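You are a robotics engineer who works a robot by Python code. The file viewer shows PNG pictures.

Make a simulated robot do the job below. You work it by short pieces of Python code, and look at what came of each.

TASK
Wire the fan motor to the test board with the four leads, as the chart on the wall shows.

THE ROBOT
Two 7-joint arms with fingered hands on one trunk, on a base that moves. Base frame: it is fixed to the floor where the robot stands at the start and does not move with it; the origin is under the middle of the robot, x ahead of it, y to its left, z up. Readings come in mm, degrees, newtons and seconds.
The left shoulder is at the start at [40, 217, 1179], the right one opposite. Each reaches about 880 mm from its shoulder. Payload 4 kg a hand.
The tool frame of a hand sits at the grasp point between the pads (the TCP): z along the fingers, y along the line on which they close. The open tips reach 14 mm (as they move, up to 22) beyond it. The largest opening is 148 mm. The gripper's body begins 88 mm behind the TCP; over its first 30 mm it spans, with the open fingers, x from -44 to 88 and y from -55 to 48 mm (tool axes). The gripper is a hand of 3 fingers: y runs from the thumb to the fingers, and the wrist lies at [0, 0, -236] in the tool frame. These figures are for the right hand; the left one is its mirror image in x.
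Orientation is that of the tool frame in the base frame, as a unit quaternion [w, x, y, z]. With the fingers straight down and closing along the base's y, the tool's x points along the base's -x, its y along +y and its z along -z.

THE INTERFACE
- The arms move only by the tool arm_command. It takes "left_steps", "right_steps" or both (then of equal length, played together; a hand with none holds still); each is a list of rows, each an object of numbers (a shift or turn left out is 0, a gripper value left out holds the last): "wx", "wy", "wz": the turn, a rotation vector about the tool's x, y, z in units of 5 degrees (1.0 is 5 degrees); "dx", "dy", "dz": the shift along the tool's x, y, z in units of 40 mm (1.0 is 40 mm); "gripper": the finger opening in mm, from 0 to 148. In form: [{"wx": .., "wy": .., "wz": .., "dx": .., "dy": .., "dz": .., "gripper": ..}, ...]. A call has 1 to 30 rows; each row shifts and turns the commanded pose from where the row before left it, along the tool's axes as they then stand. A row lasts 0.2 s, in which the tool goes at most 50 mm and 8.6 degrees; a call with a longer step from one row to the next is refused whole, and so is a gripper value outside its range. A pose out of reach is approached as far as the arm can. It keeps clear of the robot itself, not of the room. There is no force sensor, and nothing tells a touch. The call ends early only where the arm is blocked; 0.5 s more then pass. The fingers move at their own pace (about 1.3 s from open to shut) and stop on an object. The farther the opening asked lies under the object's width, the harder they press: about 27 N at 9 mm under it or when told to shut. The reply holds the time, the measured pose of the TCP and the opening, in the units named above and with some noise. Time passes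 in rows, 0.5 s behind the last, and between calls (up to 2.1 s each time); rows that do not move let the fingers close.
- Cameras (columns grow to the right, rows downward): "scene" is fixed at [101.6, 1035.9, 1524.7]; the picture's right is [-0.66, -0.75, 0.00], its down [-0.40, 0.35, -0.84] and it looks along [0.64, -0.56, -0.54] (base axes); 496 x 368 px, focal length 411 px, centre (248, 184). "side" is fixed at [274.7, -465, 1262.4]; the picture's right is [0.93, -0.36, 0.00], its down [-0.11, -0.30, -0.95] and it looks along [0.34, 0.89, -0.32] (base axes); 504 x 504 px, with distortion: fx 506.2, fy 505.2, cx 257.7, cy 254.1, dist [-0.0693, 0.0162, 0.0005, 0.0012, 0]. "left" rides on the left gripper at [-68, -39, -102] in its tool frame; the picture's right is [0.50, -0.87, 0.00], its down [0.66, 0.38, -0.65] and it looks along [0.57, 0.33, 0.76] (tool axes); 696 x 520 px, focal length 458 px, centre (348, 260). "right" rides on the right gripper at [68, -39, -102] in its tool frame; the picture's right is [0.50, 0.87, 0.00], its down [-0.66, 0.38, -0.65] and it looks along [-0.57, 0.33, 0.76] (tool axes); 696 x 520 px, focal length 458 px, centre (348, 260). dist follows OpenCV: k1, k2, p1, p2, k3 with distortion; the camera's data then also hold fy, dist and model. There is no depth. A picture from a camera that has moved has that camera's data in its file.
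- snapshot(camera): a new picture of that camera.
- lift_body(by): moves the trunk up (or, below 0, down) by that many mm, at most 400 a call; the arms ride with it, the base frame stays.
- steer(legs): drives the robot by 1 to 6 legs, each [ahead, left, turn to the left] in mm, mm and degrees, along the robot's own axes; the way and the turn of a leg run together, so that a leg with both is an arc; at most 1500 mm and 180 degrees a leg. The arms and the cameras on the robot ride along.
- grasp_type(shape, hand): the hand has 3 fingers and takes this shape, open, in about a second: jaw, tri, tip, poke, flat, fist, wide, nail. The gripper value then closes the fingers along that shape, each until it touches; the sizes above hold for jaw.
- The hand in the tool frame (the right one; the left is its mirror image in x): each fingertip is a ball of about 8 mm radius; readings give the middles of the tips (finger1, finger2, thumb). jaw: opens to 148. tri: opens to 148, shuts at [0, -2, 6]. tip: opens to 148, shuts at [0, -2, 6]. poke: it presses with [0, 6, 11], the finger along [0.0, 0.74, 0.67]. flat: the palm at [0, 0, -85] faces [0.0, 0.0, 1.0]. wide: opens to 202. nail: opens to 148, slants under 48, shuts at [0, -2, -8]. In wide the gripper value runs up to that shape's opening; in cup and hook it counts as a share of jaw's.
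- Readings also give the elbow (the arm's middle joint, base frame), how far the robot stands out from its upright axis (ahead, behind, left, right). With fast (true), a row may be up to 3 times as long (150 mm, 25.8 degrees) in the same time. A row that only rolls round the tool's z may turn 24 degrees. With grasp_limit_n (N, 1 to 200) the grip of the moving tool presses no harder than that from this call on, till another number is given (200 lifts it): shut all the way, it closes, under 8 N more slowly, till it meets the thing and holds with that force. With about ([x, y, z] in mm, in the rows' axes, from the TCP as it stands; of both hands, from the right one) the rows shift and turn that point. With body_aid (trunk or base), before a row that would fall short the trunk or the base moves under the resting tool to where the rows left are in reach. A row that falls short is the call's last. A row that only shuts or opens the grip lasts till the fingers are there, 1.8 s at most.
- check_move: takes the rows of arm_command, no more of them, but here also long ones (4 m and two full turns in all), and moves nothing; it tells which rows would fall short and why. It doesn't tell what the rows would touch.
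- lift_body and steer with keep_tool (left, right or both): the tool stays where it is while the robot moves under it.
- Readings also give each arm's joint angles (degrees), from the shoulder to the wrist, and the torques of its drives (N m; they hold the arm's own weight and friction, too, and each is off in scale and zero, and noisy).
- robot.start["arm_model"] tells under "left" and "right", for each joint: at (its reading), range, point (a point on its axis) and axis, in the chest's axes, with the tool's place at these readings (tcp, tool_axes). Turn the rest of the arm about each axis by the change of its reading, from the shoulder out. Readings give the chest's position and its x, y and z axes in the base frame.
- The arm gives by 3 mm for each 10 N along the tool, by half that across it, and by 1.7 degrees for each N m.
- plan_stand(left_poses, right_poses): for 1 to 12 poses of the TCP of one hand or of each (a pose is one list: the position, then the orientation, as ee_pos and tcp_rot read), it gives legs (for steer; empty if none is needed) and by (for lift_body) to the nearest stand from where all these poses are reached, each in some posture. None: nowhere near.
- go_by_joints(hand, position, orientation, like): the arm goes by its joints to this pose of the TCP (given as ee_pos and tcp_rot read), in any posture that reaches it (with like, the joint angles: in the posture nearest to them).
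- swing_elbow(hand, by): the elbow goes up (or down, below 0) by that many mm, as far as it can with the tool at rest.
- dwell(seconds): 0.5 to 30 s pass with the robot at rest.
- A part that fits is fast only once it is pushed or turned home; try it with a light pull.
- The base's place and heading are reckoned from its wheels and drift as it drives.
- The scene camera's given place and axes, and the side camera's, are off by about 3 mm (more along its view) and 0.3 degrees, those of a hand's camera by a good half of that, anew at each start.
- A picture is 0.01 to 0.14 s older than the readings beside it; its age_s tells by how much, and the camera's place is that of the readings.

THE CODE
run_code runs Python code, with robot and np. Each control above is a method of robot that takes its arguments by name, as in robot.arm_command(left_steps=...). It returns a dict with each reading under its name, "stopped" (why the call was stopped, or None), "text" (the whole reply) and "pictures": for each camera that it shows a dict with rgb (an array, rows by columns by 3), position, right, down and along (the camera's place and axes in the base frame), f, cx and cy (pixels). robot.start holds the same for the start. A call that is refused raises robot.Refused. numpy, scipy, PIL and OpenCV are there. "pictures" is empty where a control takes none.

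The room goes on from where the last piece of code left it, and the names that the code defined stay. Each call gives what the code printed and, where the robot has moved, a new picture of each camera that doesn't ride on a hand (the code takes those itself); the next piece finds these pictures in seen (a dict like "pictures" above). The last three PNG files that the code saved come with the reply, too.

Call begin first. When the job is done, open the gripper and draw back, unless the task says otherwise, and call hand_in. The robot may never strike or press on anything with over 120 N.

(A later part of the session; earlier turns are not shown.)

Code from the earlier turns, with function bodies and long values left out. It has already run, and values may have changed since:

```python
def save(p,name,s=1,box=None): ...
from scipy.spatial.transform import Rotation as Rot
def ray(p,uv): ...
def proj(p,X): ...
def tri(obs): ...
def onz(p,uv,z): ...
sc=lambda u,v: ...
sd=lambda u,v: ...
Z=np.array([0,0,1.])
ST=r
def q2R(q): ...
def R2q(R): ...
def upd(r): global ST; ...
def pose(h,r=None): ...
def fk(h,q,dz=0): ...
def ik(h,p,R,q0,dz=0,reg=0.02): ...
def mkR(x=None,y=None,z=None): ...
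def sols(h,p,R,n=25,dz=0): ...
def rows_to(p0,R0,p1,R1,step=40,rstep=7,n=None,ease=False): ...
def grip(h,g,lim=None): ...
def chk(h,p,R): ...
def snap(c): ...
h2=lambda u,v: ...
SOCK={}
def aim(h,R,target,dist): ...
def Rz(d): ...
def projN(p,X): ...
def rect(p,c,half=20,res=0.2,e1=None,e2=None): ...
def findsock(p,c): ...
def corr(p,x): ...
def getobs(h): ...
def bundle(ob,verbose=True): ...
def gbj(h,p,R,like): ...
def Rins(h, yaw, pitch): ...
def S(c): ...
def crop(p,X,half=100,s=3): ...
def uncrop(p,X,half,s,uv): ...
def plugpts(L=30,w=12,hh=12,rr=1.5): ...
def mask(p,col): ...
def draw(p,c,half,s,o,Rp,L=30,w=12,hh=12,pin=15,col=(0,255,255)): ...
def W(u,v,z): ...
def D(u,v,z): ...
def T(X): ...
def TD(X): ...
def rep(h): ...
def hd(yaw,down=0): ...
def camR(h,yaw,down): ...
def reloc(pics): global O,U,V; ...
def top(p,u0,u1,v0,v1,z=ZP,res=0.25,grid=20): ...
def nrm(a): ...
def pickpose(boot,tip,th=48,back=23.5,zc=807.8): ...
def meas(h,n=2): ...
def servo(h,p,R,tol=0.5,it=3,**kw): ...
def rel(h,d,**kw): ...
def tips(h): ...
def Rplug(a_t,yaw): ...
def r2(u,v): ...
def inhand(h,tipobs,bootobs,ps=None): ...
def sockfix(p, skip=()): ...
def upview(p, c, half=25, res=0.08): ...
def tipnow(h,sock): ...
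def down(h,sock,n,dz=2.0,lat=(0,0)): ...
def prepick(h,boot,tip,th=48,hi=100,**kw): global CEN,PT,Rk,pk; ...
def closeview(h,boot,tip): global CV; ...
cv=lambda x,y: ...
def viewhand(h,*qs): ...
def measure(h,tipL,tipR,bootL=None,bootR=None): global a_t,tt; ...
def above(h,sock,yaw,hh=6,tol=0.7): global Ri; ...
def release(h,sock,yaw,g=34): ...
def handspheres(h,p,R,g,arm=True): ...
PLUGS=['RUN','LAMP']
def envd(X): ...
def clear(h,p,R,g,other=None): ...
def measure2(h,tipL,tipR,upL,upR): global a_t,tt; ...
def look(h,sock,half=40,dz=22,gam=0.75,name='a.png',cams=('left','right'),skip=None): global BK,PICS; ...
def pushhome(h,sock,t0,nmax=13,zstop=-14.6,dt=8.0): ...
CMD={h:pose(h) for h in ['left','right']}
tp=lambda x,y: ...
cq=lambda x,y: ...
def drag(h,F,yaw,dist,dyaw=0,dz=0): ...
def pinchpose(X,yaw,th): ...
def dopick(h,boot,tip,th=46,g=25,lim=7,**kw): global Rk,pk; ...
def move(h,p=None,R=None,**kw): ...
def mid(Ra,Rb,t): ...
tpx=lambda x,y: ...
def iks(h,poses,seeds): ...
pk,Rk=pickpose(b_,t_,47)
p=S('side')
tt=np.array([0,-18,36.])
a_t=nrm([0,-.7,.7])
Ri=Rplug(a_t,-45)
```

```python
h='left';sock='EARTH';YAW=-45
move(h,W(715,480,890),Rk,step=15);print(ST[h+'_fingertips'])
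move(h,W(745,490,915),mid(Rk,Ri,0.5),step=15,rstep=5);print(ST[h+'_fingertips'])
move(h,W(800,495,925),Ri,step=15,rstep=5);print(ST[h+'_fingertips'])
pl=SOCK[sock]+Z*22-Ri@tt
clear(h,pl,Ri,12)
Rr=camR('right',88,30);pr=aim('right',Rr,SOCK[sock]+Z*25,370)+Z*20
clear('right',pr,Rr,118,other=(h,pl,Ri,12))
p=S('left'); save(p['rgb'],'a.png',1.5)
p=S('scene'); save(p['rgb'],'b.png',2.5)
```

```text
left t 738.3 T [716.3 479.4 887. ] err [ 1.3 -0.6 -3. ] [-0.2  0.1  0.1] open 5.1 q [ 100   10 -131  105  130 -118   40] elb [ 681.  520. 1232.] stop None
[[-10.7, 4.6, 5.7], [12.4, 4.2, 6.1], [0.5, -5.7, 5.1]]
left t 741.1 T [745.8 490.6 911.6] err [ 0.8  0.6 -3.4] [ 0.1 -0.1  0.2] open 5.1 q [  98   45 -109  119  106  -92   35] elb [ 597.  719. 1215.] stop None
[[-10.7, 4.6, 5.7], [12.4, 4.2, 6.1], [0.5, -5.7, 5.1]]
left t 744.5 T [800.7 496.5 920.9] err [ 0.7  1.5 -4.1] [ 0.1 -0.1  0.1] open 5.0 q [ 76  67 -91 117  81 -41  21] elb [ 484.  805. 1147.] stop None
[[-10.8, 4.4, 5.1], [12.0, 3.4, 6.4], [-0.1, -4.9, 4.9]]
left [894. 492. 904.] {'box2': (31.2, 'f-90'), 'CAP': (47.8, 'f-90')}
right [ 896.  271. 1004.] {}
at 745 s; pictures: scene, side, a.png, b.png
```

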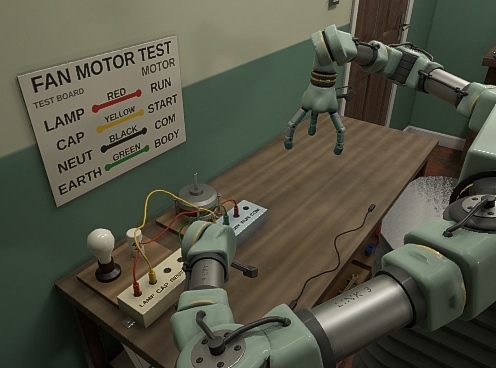

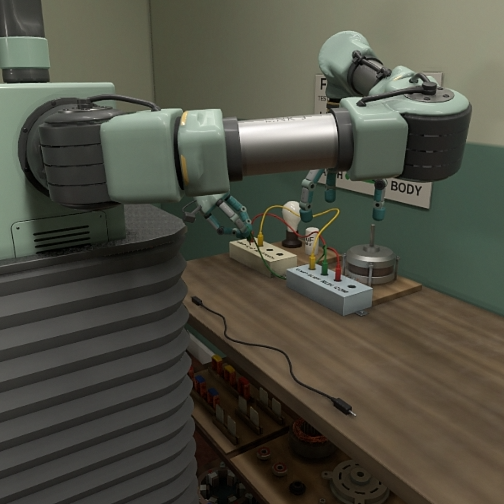

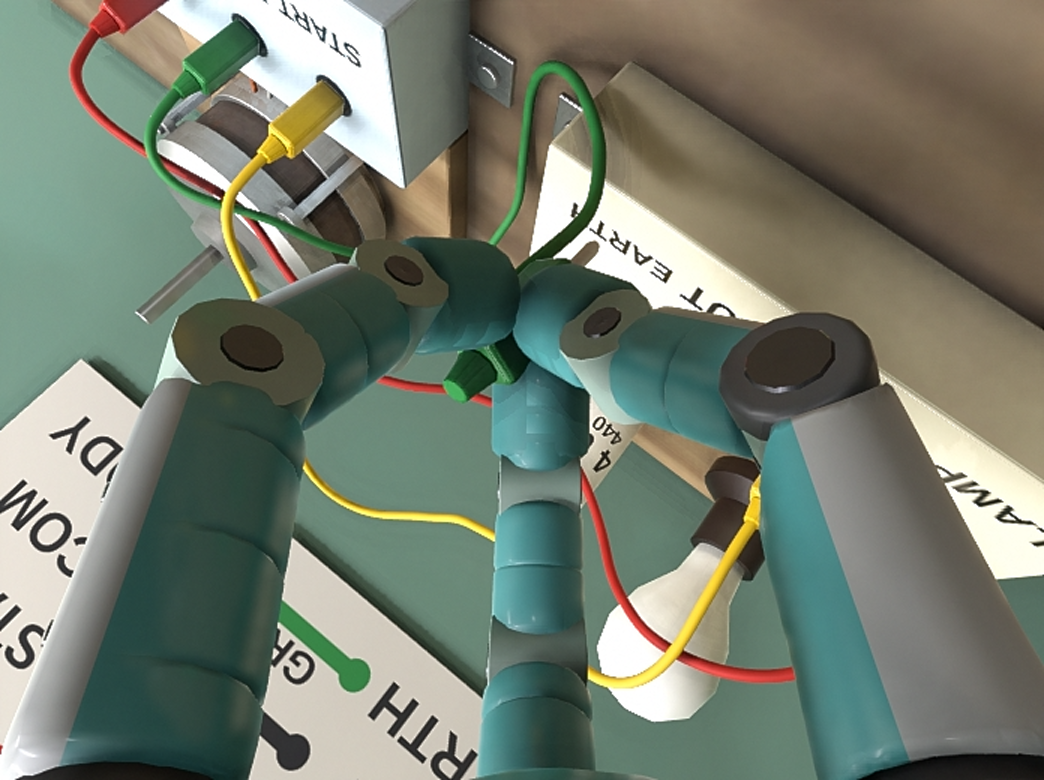

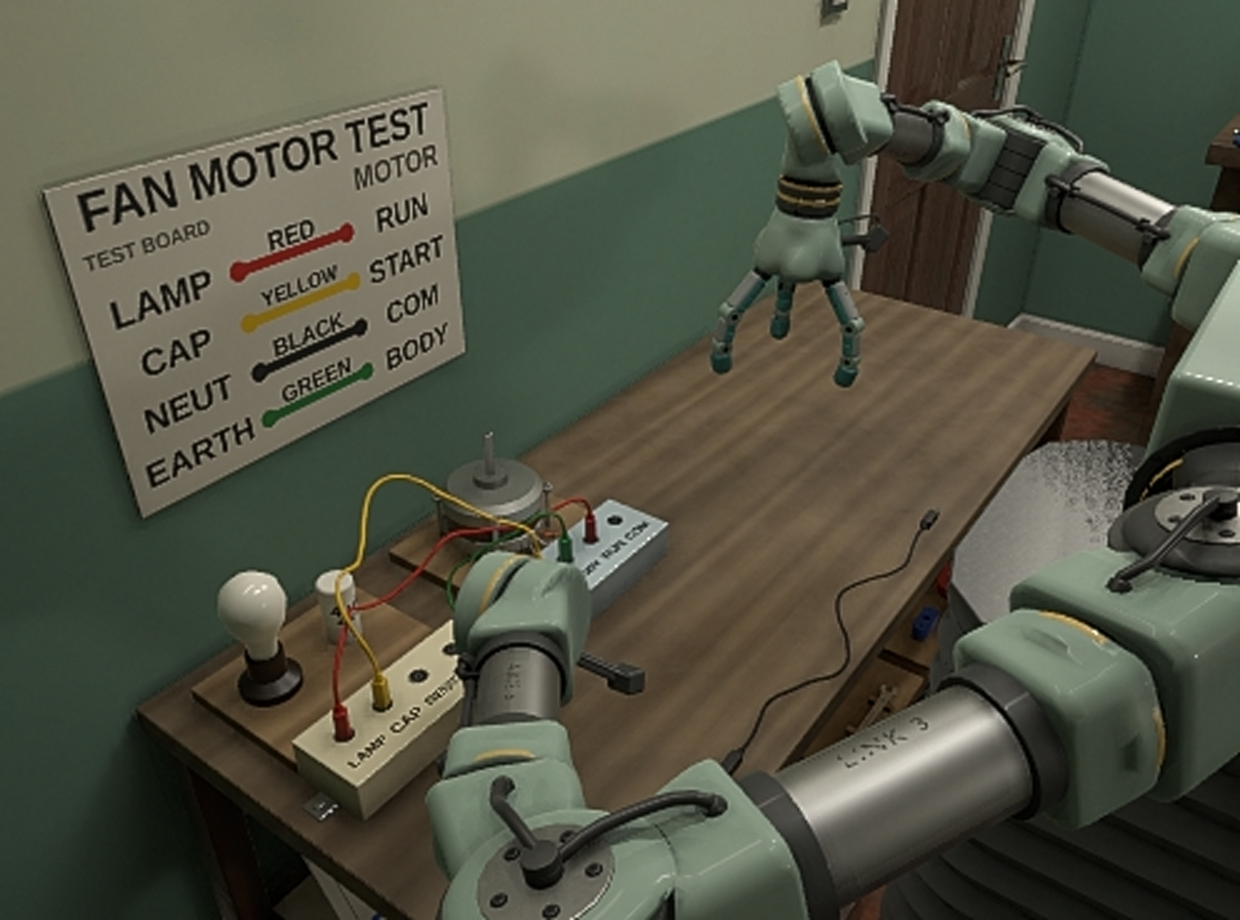

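```python
Rr=camR('right',80,25);tg=W(810,490,900);pr=aim('right',Rr,tg,330)
clear('right',pr,Rr,118,other=(h,*pose(h),12))
chk('right',pr,Rr)
move('right',pr+Z*40,Rr,step=30)
move('right',pr,Rr,step=20);upd(robot.dwell(seconds=0.5))
p=S('right');save(p['rgb'],'b.png',1.5)
im,_,_=upview(p,tg,70,0.14);save((255*(im/255.)**.75).astype(np.uint8),'a.png')
```

```text
right [778. 307. 979.] {}
every row is in reach
right fingertips at the last pose, as now bent (base frame): [[634.0, 440.0, 960.0], [689.0, 536.0, 1002.0], [752.0, 446.0, 960.0]]
right t 746.5 T [ 778.6  306.8 1019.3] err [ 0.6 -0.3  0.5] [-0.1  0.   0.1] open 117.7 q [  75   14  -56   99  119 -119  -23] elb [ 672.  -19. 1099.] stop None
right t 747.5 T [779.1 308.1 978.3] err [ 1.1  1.  -0.5] [-0.   0.1  0.1] open 117.7 q [  69   14  -56   99  113 -117  -26] elb [ 664.  -19. 1069.] stop None
at 748 s; pictures: scene, side, b.png, a.png
```

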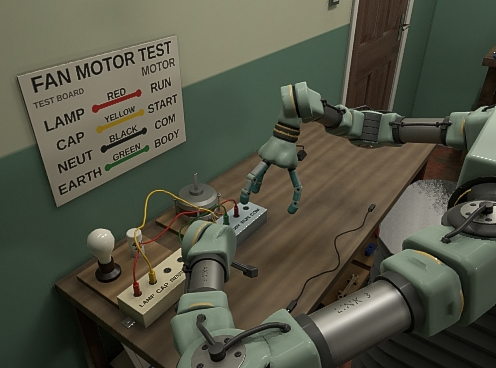

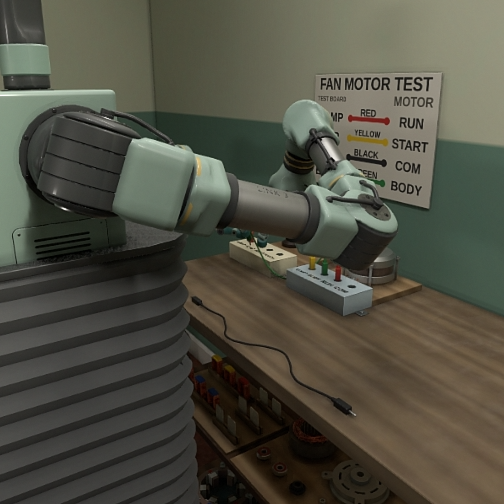

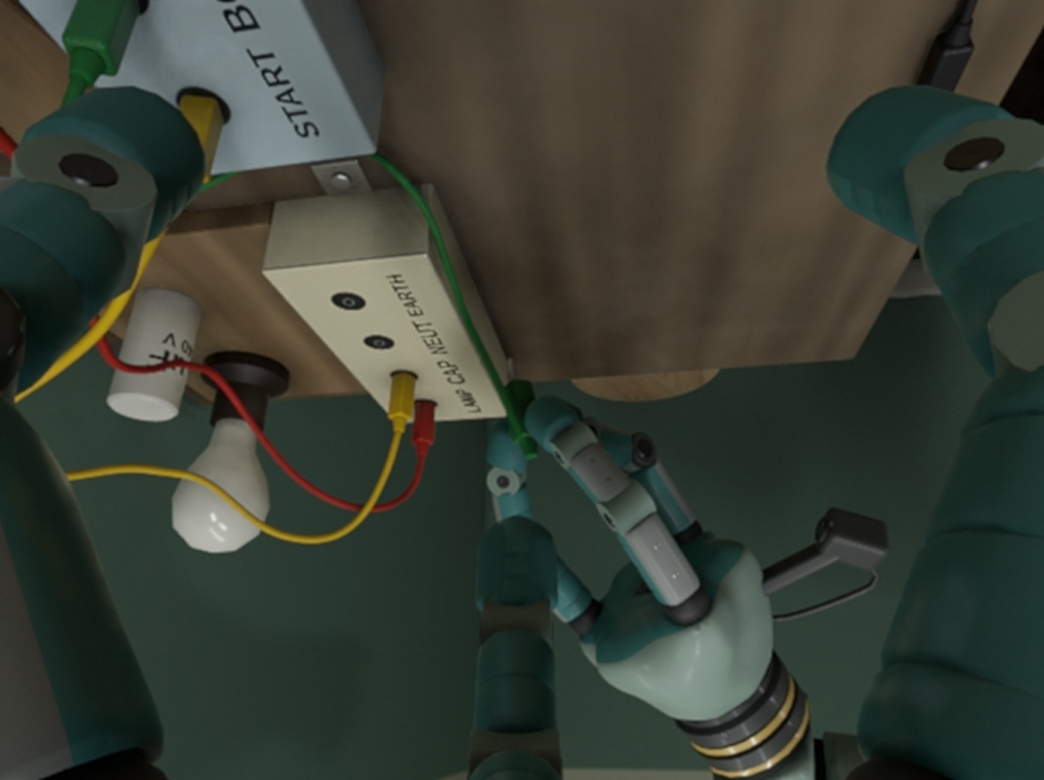

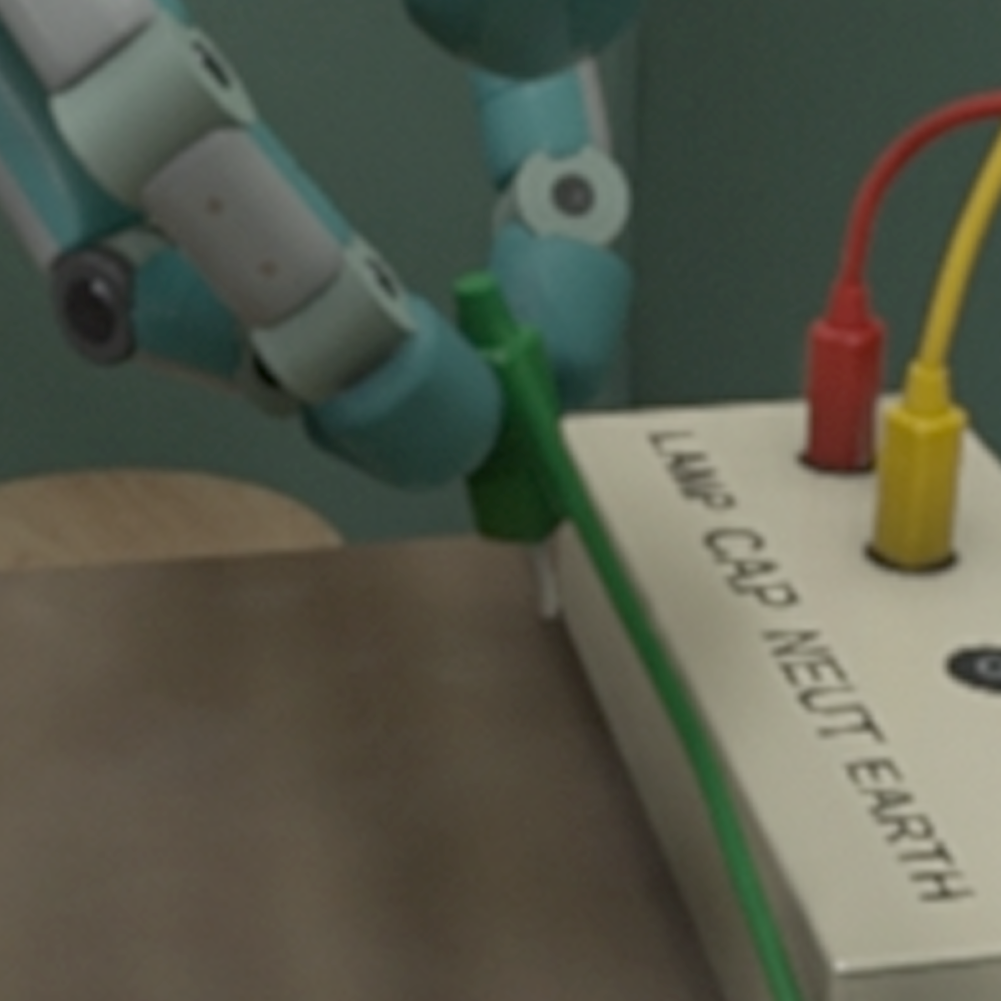

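```python
Rr=camR('right',88,30);pr=aim('right',Rr,SOCK[sock]+Z*25,370)+Z*20
move('right',W(830,270,1030),Rr,step=25)
move(h,pl+Z*14-D(30,0,0),Ri,step=12);print(ST[h+'_fingertips'])
move(h,pl,Ri,step=8);print(ST[h+'_fingertips'])
move('right',pr,Rr,step=20);upd(robot.dwell(seconds=0.5))
look(h,sock,half=40,dz=42)
save(PICS[1]['rgb'],'b.png',1.5)
```

```text
right t 749.5 T [ 830.7  270.7 1029.6] err [ 0.7  0.7 -0.4] [ 0.  -0.1 -0.1] open 117.7 q [  80   14  -57   82  126 -125  -40] elb [ 680.  -14. 1129.] stop None
left t 751.2 T [862.9 491.6 914.3] err [-0.8 -0.7 -4.1] [ 0.1 -0.1  0.1] open 5.7 q [ 77  59 -90 103  92 -42  10] elb [ 523.  777. 1132.] stop None
[[-10.8, 4.4, 4.9], [13.3, 3.9, 6.0], [0.5, -4.3, 4.9]]
left t 753.0 T [893.6 490.9 900.5] err [-0.2 -1.4 -3.9] [ 0.1  0.  -0. ] open 5.7 q [ 76  55 -90  95  96 -40   3] elb [ 544.  763. 1128.] stop None
[[-10.8, 4.4, 4.9], [13.3, 3.9, 6.0], [0.5, -4.3, 4.9]]
right t 754.7 T [ 895.7  269.7 1003.3] err [ 0.2 -1.  -0.6] [ 0.  -0.1 -0.1] open 117.7 q [  78    6  -51   60  116 -125  -56] elb [ 679.   33. 1127.] stop None
fix ['EARTH', 'NEUT'] [ 1.62 -0.71  0.71  0.04  0.11  0.02] chi 12.0
fix ['EARTH'] [ 0.29 -0.36 -0.04  0.07  0.06  0.01] chi 1.4
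at 755 s; pictures: scene, side, a.png, b.png
```

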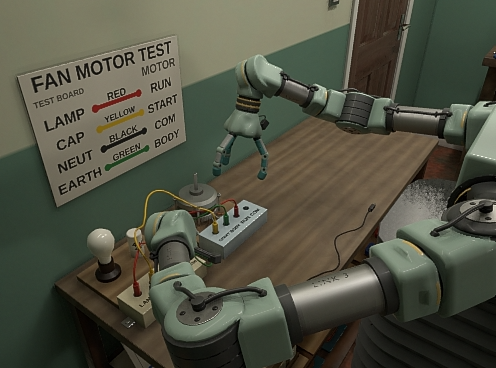

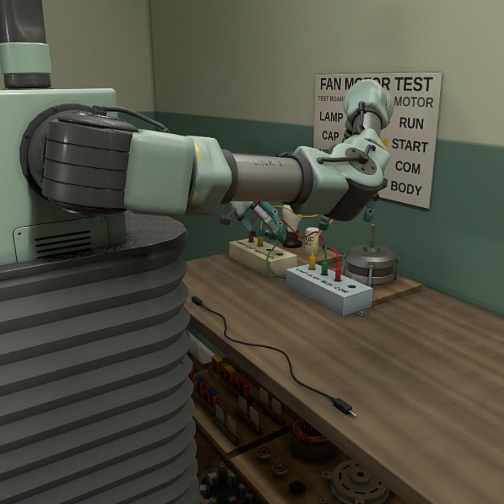

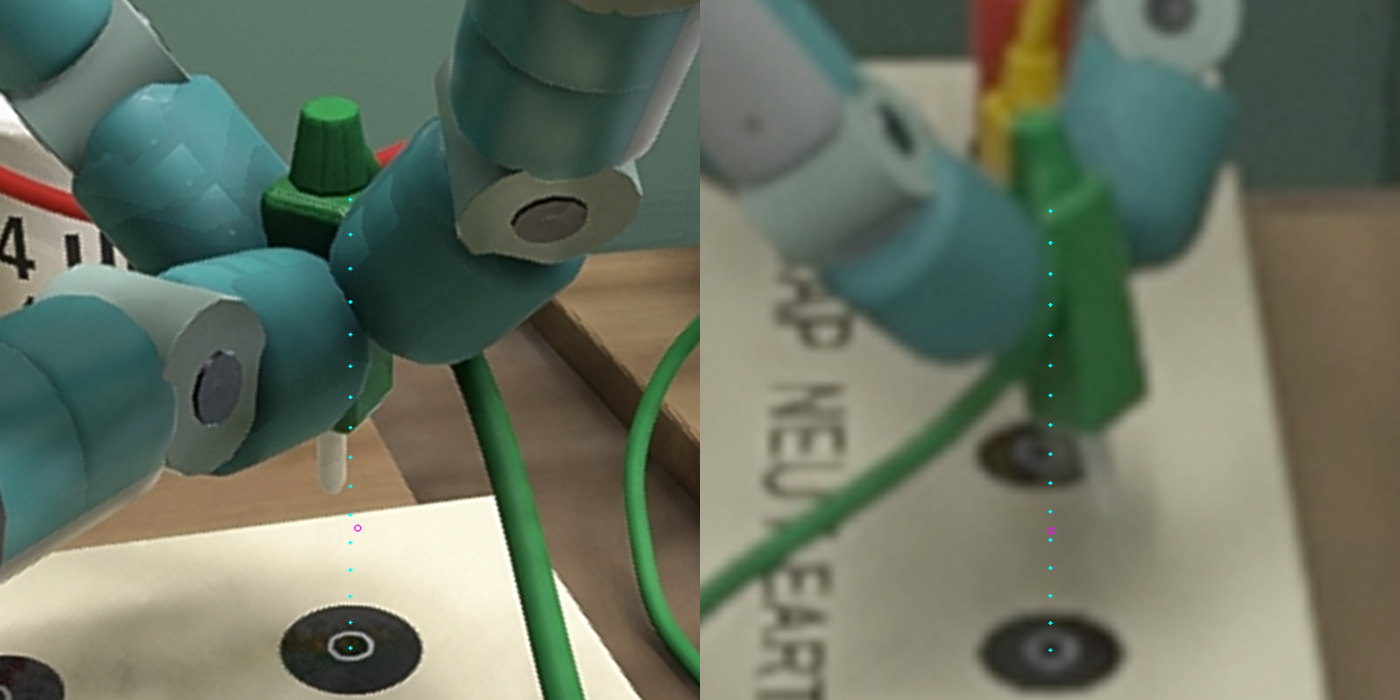

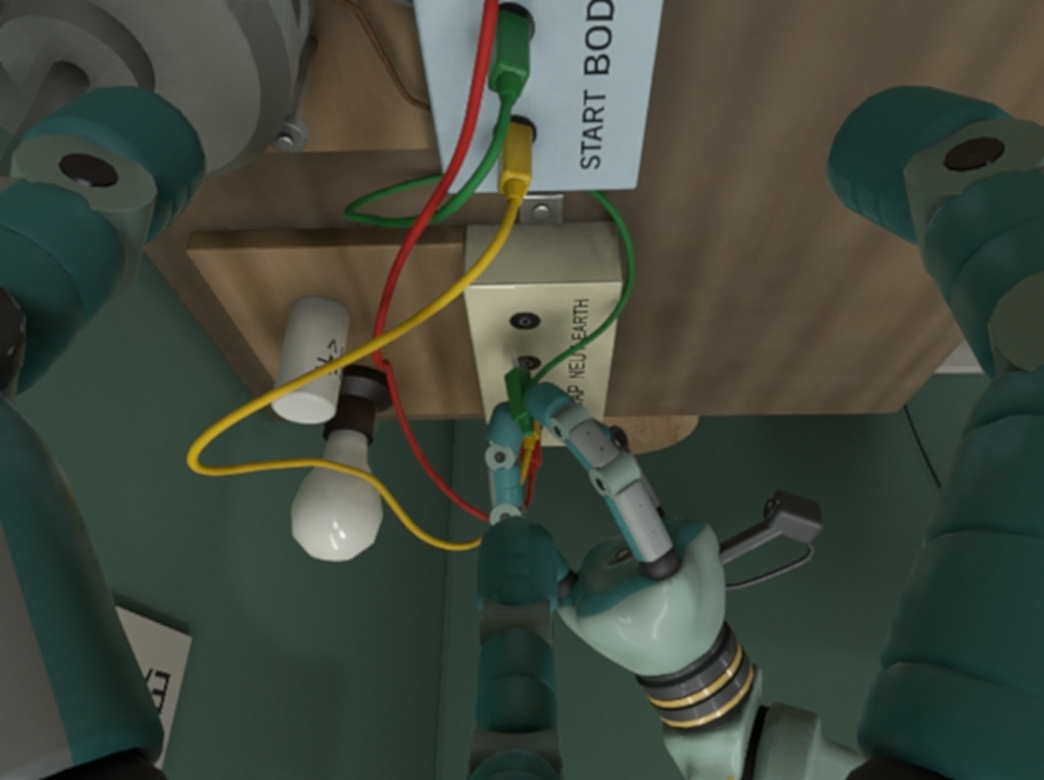

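```python
measure2(h,(333,492),(1106,510),(330,108),(1037,122))
Rn=Rplug(a_t,YAW);clear(h,SOCK[sock]-Z*14-Rn@tt,Rn,12);clear(h,SOCK[sock]-Z*14-Rn@tt,Rn,30)
above(h,sock,YAW,hh=6);print(ST[h+'_fingertips'])
look(h,sock,half=32,dz=26)
```

```text
tip [909.31 484.01 863.67] [0.1 0.1] [  5.84 -14.48  37.31] axis [  8.3  -60.06  79.53] tilt [  9.    -2.06 -56.55]
left [893. 488. 869.] {'table': (44.5, 'f-90'), 'box2': (-0.2, 'f-90'), 'CAP': (42.4, 'f30')}
left [893. 488. 869.] {'table': (41.5, 'f-90'), 'box2': (-3.2, 'f-90'), 'CAP': (42.5, 'f30')}
servo left 2 res [ 0.33 -0.13 -0.45] [-0.01 -0.02  0.33] q [ 80  52 -93  94  97 -49  17] elb [ 561.  747. 1137.]
[[-10.8, 4.4, 4.9], [13.3, 3.9, 6.0], [0.5, -4.3, 4.9]]
no sockets
no sockets
at 765 s; pictures: scene, side, a.png
```

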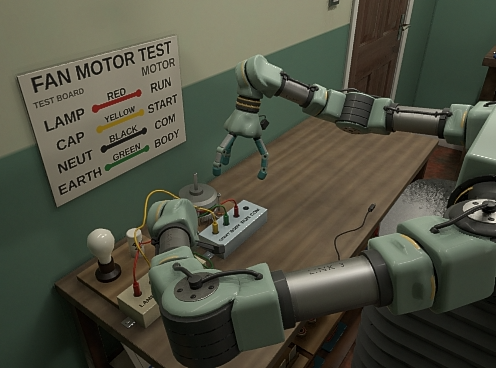

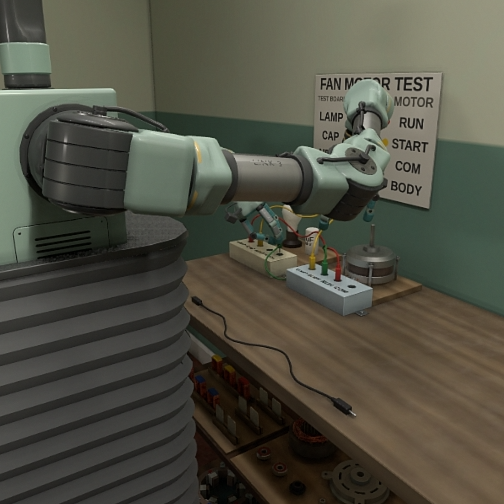

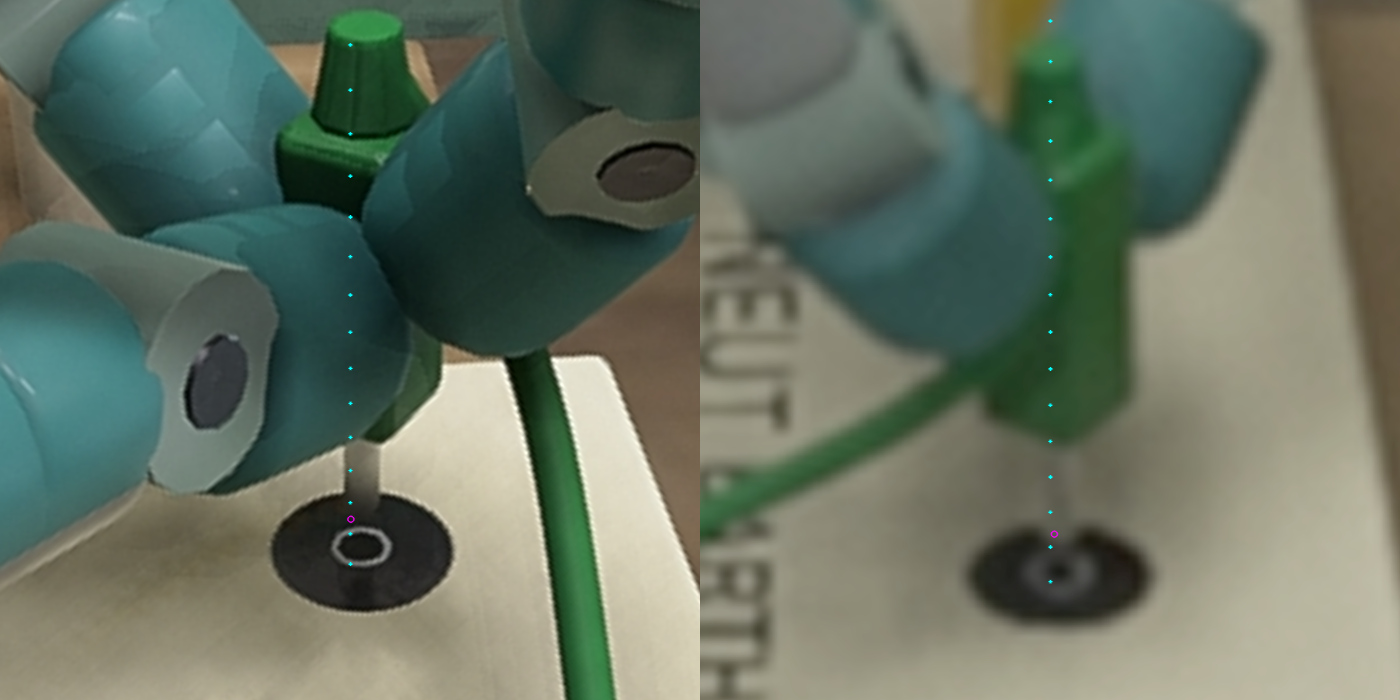

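```python
t0=ST[h+'_joint torques'][0];print(ST[h+'_joint torques'])
down(h,sock,4,2.0)
look(h,sock,half=25,dz=14)
```

```text
[16.19, 1.32, 7.4, 0.26, 0.14, 0.28, -0.1]
[-0.59  0.65  3.95] cmd [-1.34  1.13  7.71] [15.45, 1.15, 7.28, -0.32, 0.04, 0.41, -0.15] [[-10.8, 4.4, 4.9], [13.3, 3.9, 6.0], [0.5, -4.3, 4.9]]
[-0.61  0.55  2.55] cmd [-1.34  1.13  5.71] [15.53, 1.1, 7.8, -0.37, 0.15, 0.38, -0.16] [[-10.8, 4.4, 4.9], [13.3, 3.9, 6.0], [0.5, -4.3, 4.9]]
[-1.12  1.49 -1.25] cmd [-1.34  1.13  3.71] [15.58, 1.22, 7.37, -0.31, 0.04, 0.4, -0.16] [[-10.8, 4.4, 4.9], [13.3, 3.9, 6.0], [0.5, -4.3, 4.9]]
[-0.64  0.34 -1.44] cmd [-1.34  1.13  1.71] [14.74, 1.06, 6.87, -0.34, 0.01, 0.27, -0.05] [[-10.8, 4.4, 4.9], [13.3, 3.9, 6.0], [0.5, -4.3, 4.9]]
no sockets
no sockets
at 767 s; pictures: scene, side, a.png
```

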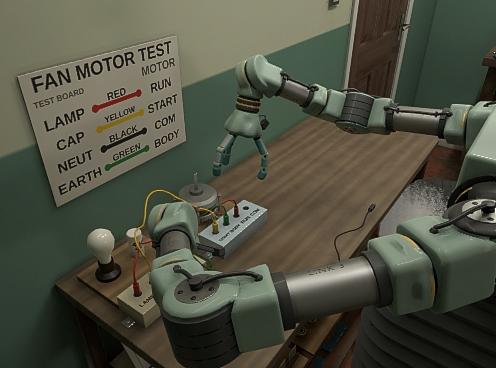

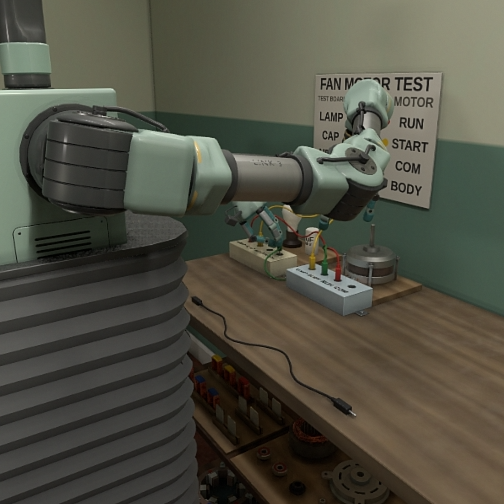

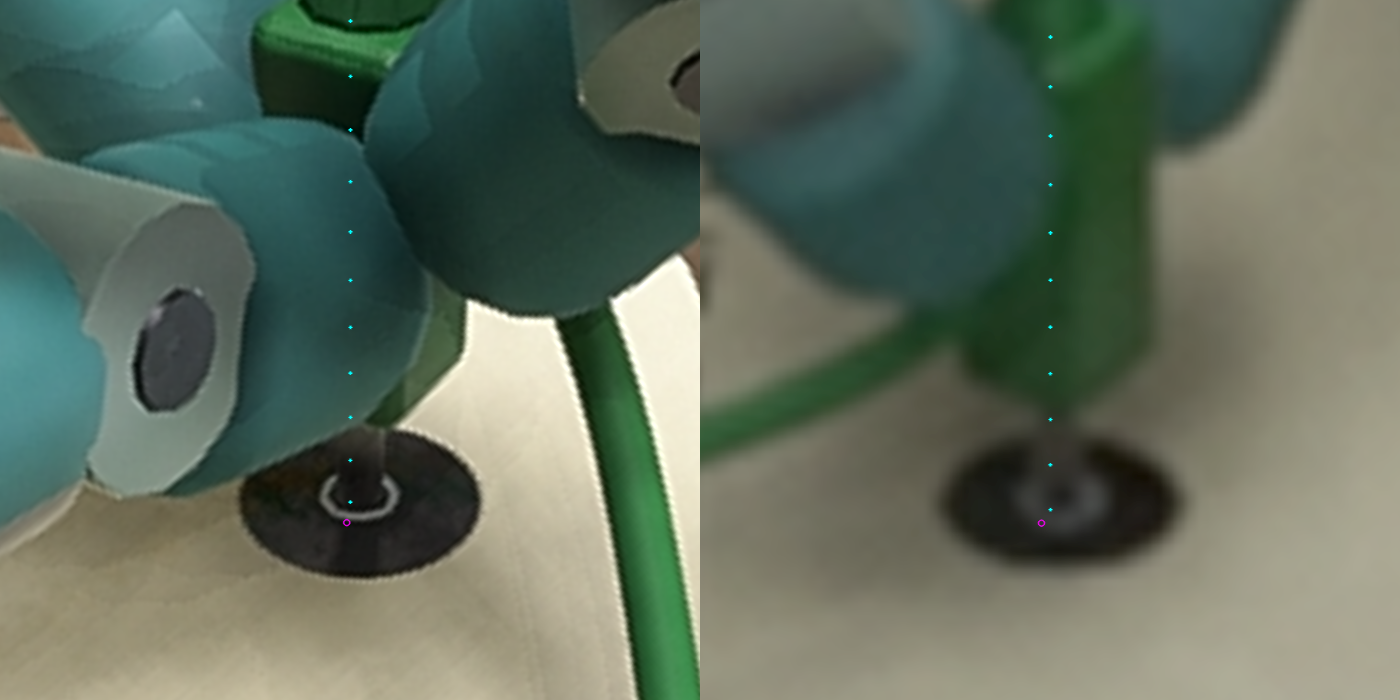

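```python
down(h,sock,1,2.0)
grip(h,0,20);upd(robot.dwell(seconds=0.5))
pushhome(h,sock,t0)
look(h,sock,half=28,dz=16)
```

```text
[-1.73  0.08 -1.94] cmd [-1.34  1.13 -0.29] [13.95, 0.77, 6.64, -0.5, 0.19, 0.1, -0.11] [[-10.8, 4.4, 4.9], [12.1, 4.2, 6.3], [0.5, -4.3, 4.9]]
left open 6.0 [[-9.7, 4.1, 4.8], [11.5, 2.6, 4.5], [0.3, -3.1, 3.9]]
[-0.31  0.62 -4.03] cmd [-1.34  1.13 -2.29] [13.27, 0.92, 5.96, -0.45, 0.17, 0.0, -0.12] [[-9.7, 4.1, 4.8], [12.0, 3.5, 6.4], [0.3, -3.1, 3.9]]
[ 0.78 -0.03 -6.93] cmd [-1.34  1.13 -4.29] [13.8, 0.64, 6.21, 0.28, 0.06, 0.1, -0.04] [[-9.7, 4.1, 4.8], [12.0, 3.5, 6.4], [0.3, -3.1, 3.9]]
[ 0.04  0.08 -7.31] cmd [-1.34  1.13 -6.29] [12.57, 1.5, 5.41, 0.45, 0.19, -0.05, -0.03] [[-9.7, 4.1, 4.8], [12.0, 3.5, 6.4], [0.3, -3.1, 3.9]]
[-0.03  0.2  -7.61] cmd [-1.34  1.13 -8.29] [12.14, 1.39, 5.5, 0.0, 0.34, -0.23, -0.11] [[-9.7, 4.1, 4.8], [12.0, 3.5, 6.4], [0.0, -2.9, 1.9]]
[ 0.34  1.47 -9.86] cmd [ -1.34   1.13 -10.29] [11.46, 1.69, 4.9, -0.39, 0.18, -0.3, -0.15] [[-9.7, 4.1, 4.8], [12.0, 3.5, 6.4], [0.0, -1.5, 2.9]]
[ -0.38   1.01 -10.66] cmd [ -1.34   1.13 -12.29] [10.23, 0.97, 3.8, -0.59, 0.0, -0.63, -0.13] [[-9.7, 4.1, 4.8], [12.2, 3.5, 6.5], [0.0, -1.5, 2.9]]
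[ -0.92   1.66 -10.74] cmd [ -1.34   1.13 -14.29] [9.43, 0.38, 3.27, -0.59, -0.01, -0.7, -0.12] [[-9.7, 4.1, 4.8], [12.2, 3.5, 6.5], [0.0, -1.5, 2.9]]
[ -1.1    1.57 -14.76] cmd [ -1.34   1.13 -16.29] [10.51, 1.51, 3.98, -0.09, -0.04, -0.49, -0.15] [[-9.7, 4.1, 4.8], [12.2, 3.5, 6.5], [0.0, -1.5, 2.9]]
no sockets
no sockets
at 773 s; pictures: scene, side, a.png
```

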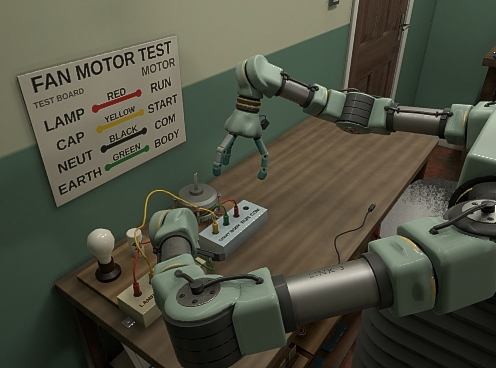

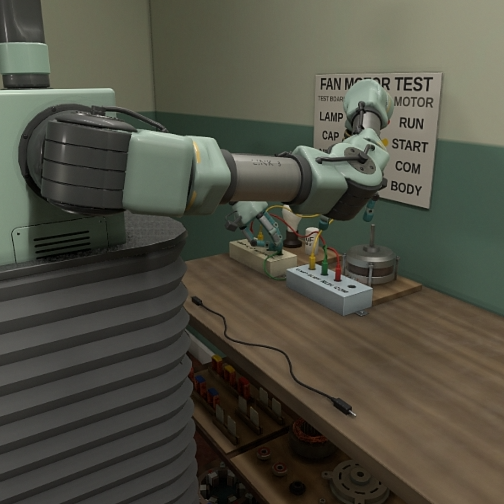

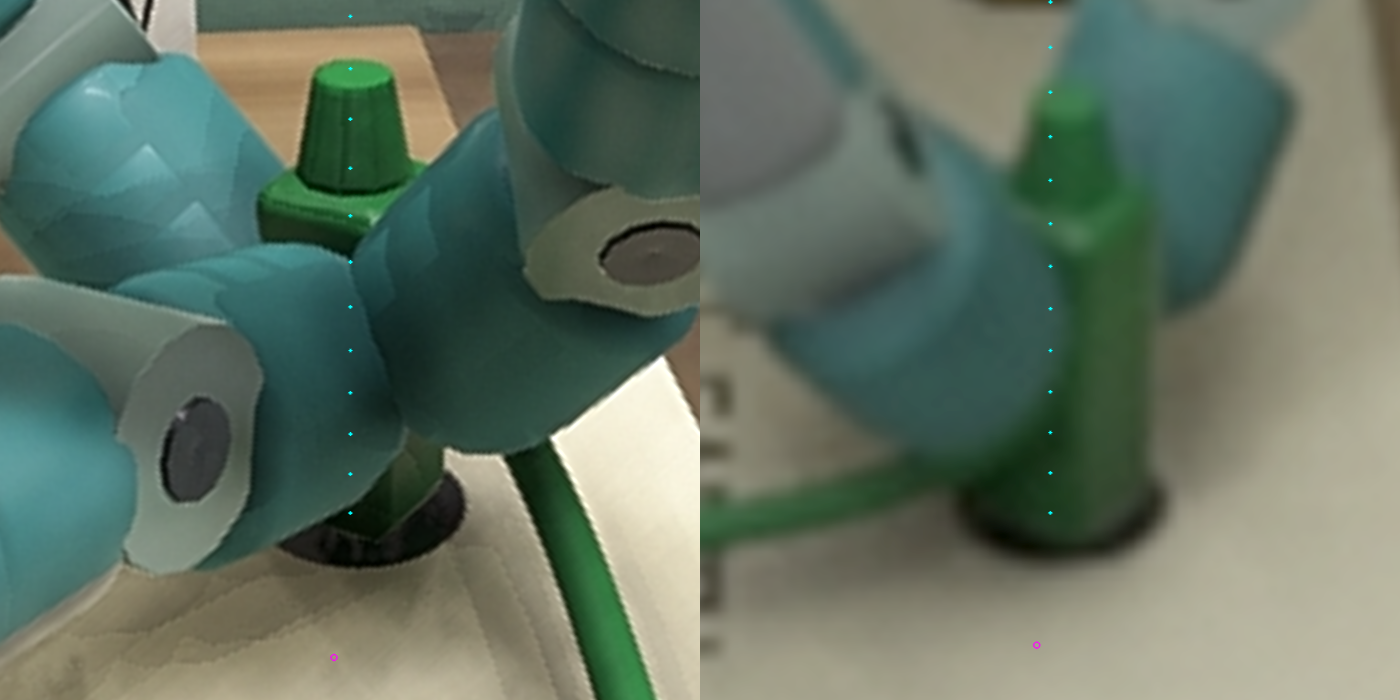

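```python
down(h,sock,2,1.5)
release(h,sock,YAW,g=30);PLUGS.append('EARTH')
grip(h,70,200);upd(robot.dwell(seconds=0.5))
look(h,sock,half=28,dz=16,skip=())
save(PICS[1]['rgb'],'b.png',1.5);save(PICS[0]['rgb'],'c.png',1.5)
```

```text
[ -1.29   1.62 -14.86] cmd [ -1.34   1.13 -17.79] [9.71, 1.3, 3.5, -0.61, 0.03, -0.62, -0.14] [[-9.7, 4.1, 4.8], [12.2, 3.5, 6.5], [0.0, -1.5, 2.9]]
[ -1.33   1.66 -15.04] cmd [ -1.34   1.13 -19.29] [8.96, 1.44, 2.76, -1.56, -0.07, -0.86, -0.1] [[-9.7, 4.1, 4.8], [12.2, 3.5, 6.5], [0.0, -1.5, 2.9]]
left open 31.8 [[-21.0, 12.2, 6.0], [20.9, 12.2, 5.8], [-0.1, -18.6, 3.8]]
left t 779.9 T [859.8 522.8 903.7] err [ 1.9  0.4 -5.2] [0.  0.  0.2] open 30.7 q [ 82  60 -94 100 100 -50  16] elb [ 529.  779. 1149.] stop None
left open 69.1 [[-36.6, 20.3, 5.6], [36.9, 20.7, 6.0], [0.2, -43.3, 5.7]]
fix ['NEUT'] [ 0.76  0.62 -0.01 -0.06  0.07  0.02] chi 3.6
no sockets
at 781 s; pictures: scene, side, a.png, b.png, c.png
```

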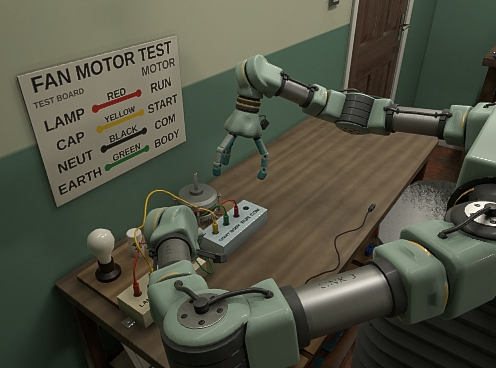

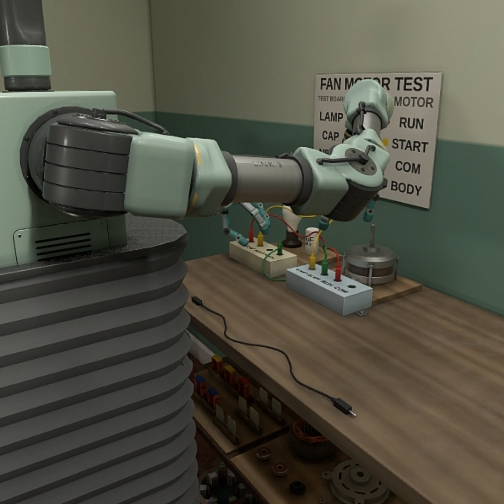

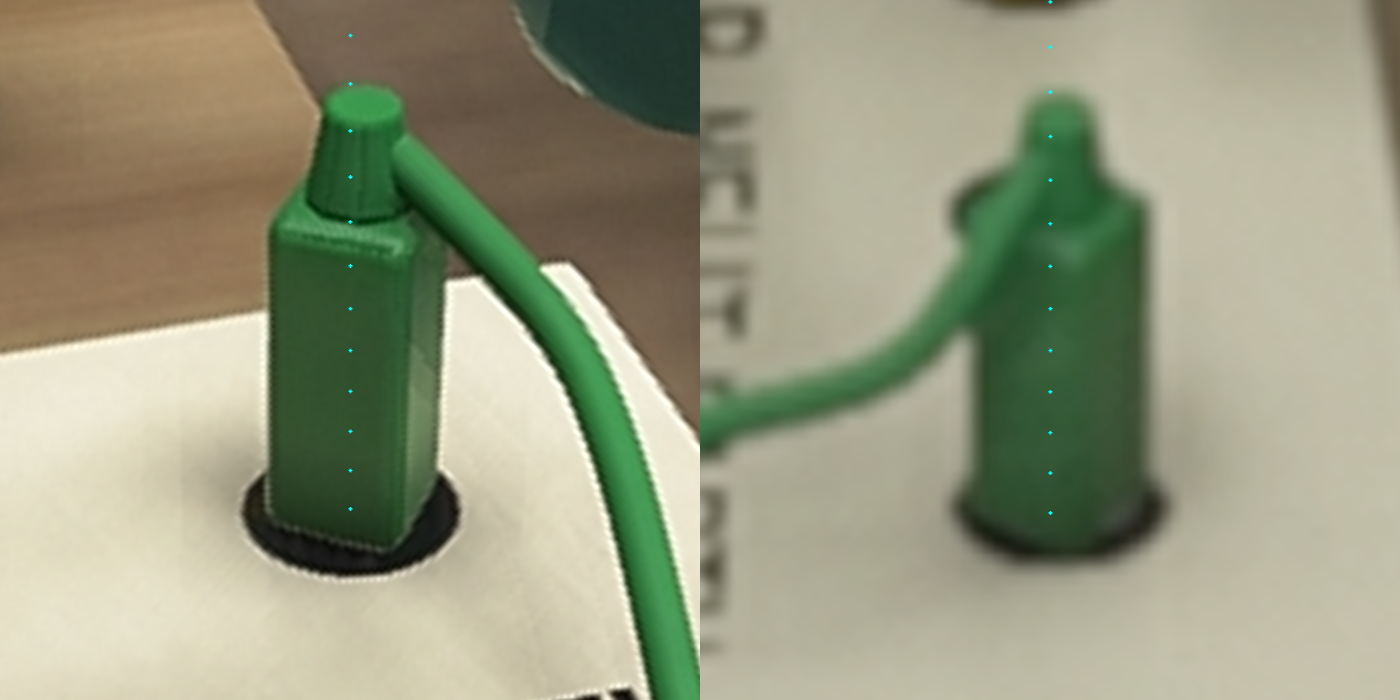

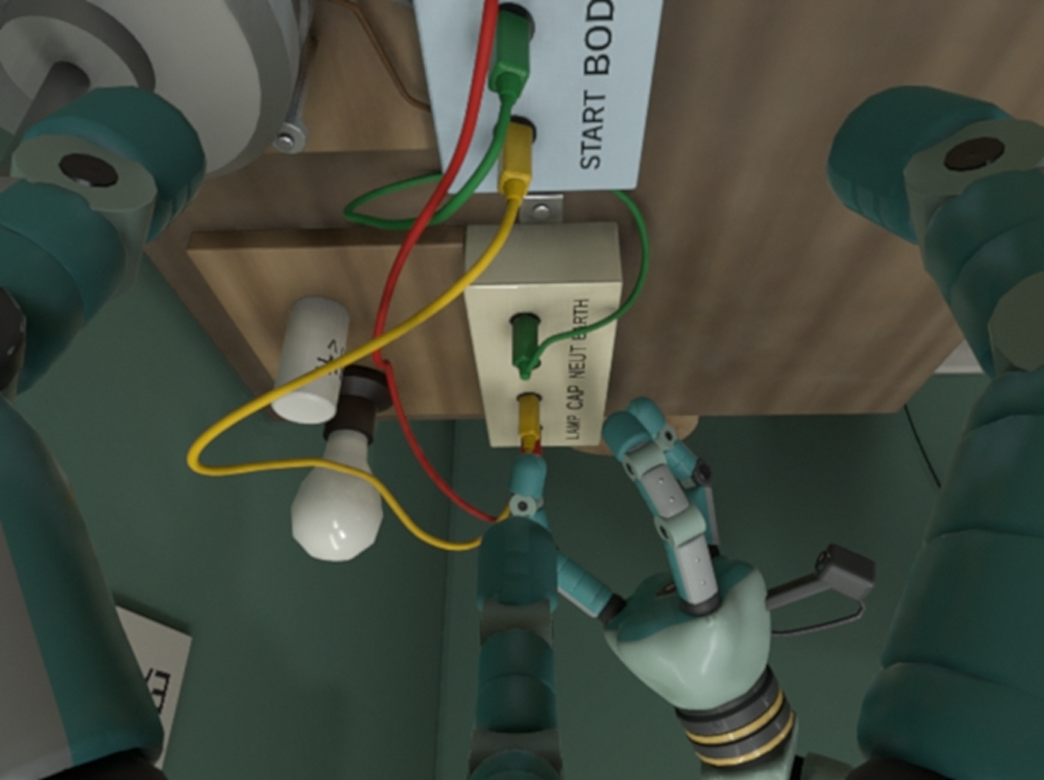

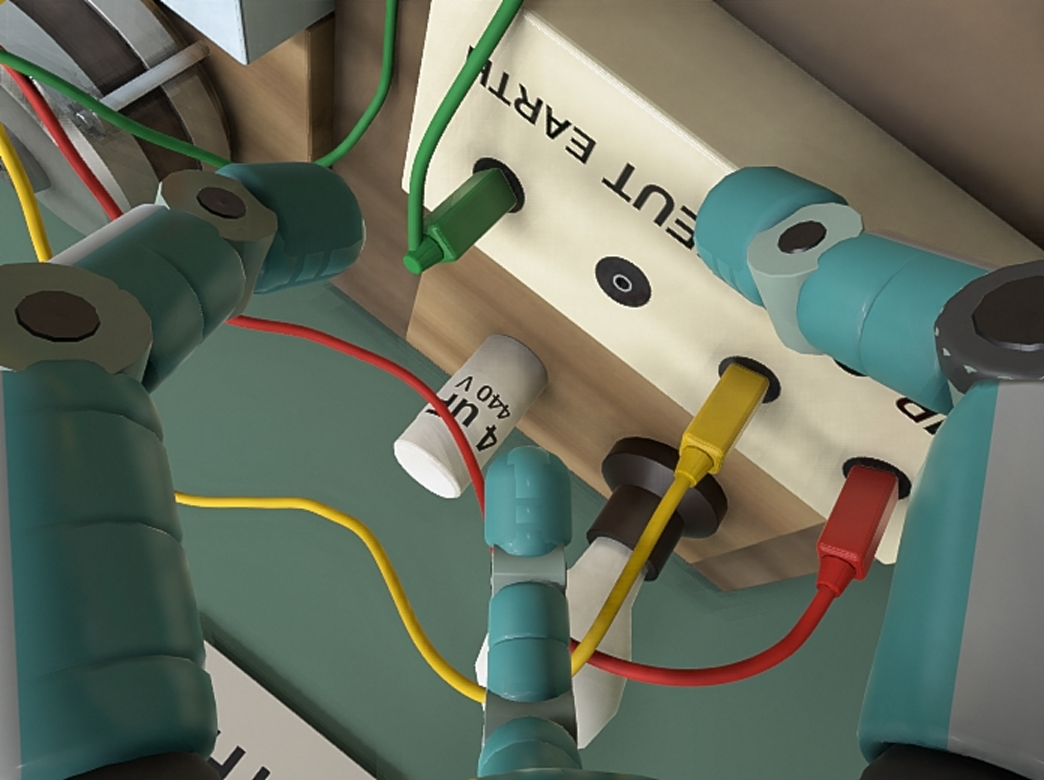

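```python
move('right',W(820,230,1060),CMD['right'][1],step=25)
move('right',W(760,120,1060),camR('right',60,45),step=30)
move(h,W(790,540,950),step=20)
Rt=camR(h,0,68);pt=aim(h,Rt,W(640,400,800),350)
clear(h,pt,Rt,70);chk(h,pt,Rt)
print(np.degrees(Rot.from_matrix(Rt@CMD[h][1].T).magnitude()))
pk_,Rk_=pickpose((628,397),(627,447),47);clear(h,pk_,Rk_,25);chk(h,pk_+Z*100,Rk_)
```

```text
right t 782.7 T [ 819.5  229.5 1059. ] err [-0.5 -0.5 -1. ] [-0.1 -0.1 -0.3] open 117.7 q [  83   20  -57   87  134 -127  -37] elb [ 670.  -54. 1149.] stop None
right t 784.4 T [ 759.   119.9 1062.8] err [-1.  -0.1  2.8] [ 0.2 -0.3 -0.2] open 117.7 q [  97   36  -76  105  144 -126   -4] elb [ 633. -142. 1216.] stop None
left t 785.8 T [790.9 539.1 944.6] err [ 0.9 -0.9 -5.4] [-0.1 -0.1  0.3] open 69.6 q [ 87  70 -94 116  99 -54  24] elb [ 470.  814. 1164.] stop None
left [ 550.  400. 1003.] {}
every row is in reach
left fingertips at the last pose, as now bent (base frame): [[436.0, 472.0, 1001.0], [487.0, 522.0, 980.0], [420.0, 544.0, 1001.0]]
55.0137549639331
left [628. 412. 818.] {'table': (-2.8, 'f150')}
every row is in reach
left fingertips at the last pose, as now bent (base frame): [[489.0, 522.0, 895.0], [561.0, 540.0, 895.0], [515.0, 574.0, 942.0]]
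at 786 s; pictures: scene, side
```

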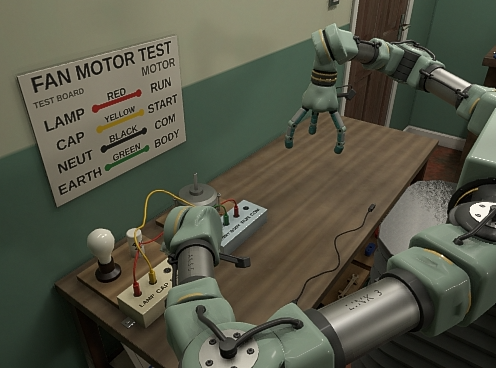

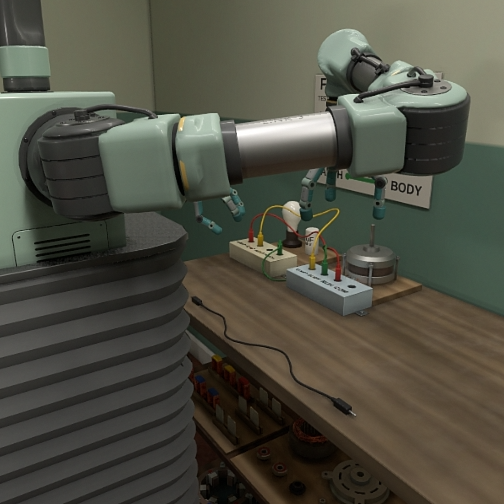

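```python
R0=CMD[h][1]
move(h,W(720,490,950),mid(R0,Rk_,0.5),step=25,g=40)
move(h,W(660,440,940),Rk_,step=25)
q=prepick(h,(628,397),(627,447),th=47)
save(q['rgb'],'b.png',1.5)
```

```text
left t 787.9 T [719.4 486.6 946.8] err [-0.6 -3.4 -3.2] [-0.2  0.2 -0. ] open 41.0 q [ 105   44 -109  121  119  -99   44] elb [ 596.  708. 1239.] stop None
left t 790.7 T [661.5 440.1 934.8] err [ 1.5  0.1 -5.2] [ 0.1  0.2 -0.2] open 41.0 q [ 109    4 -129  114  143 -117   48] elb [ 670.  481. 1279.] stop None
left t 791.7 T [631.8 413.6 913.4] err [ 4.1  2.  -4.3] [ 0.1  0.3 -0.1] open 34.6 q [ 106   -2 -128  115  143 -114   54] elb [ 673.  449. 1260.] stop None
left t 793.2 T [630.8 412.  836.7] err [ 3.1  0.4 -5. ] [ 0.1  0.3 -0.1] open 35.6 q [  96   -3 -132  109  135 -113   55] elb [ 681.  439. 1187.] stop None
at 794 s; pictures: scene, side, a.png, b.png
```

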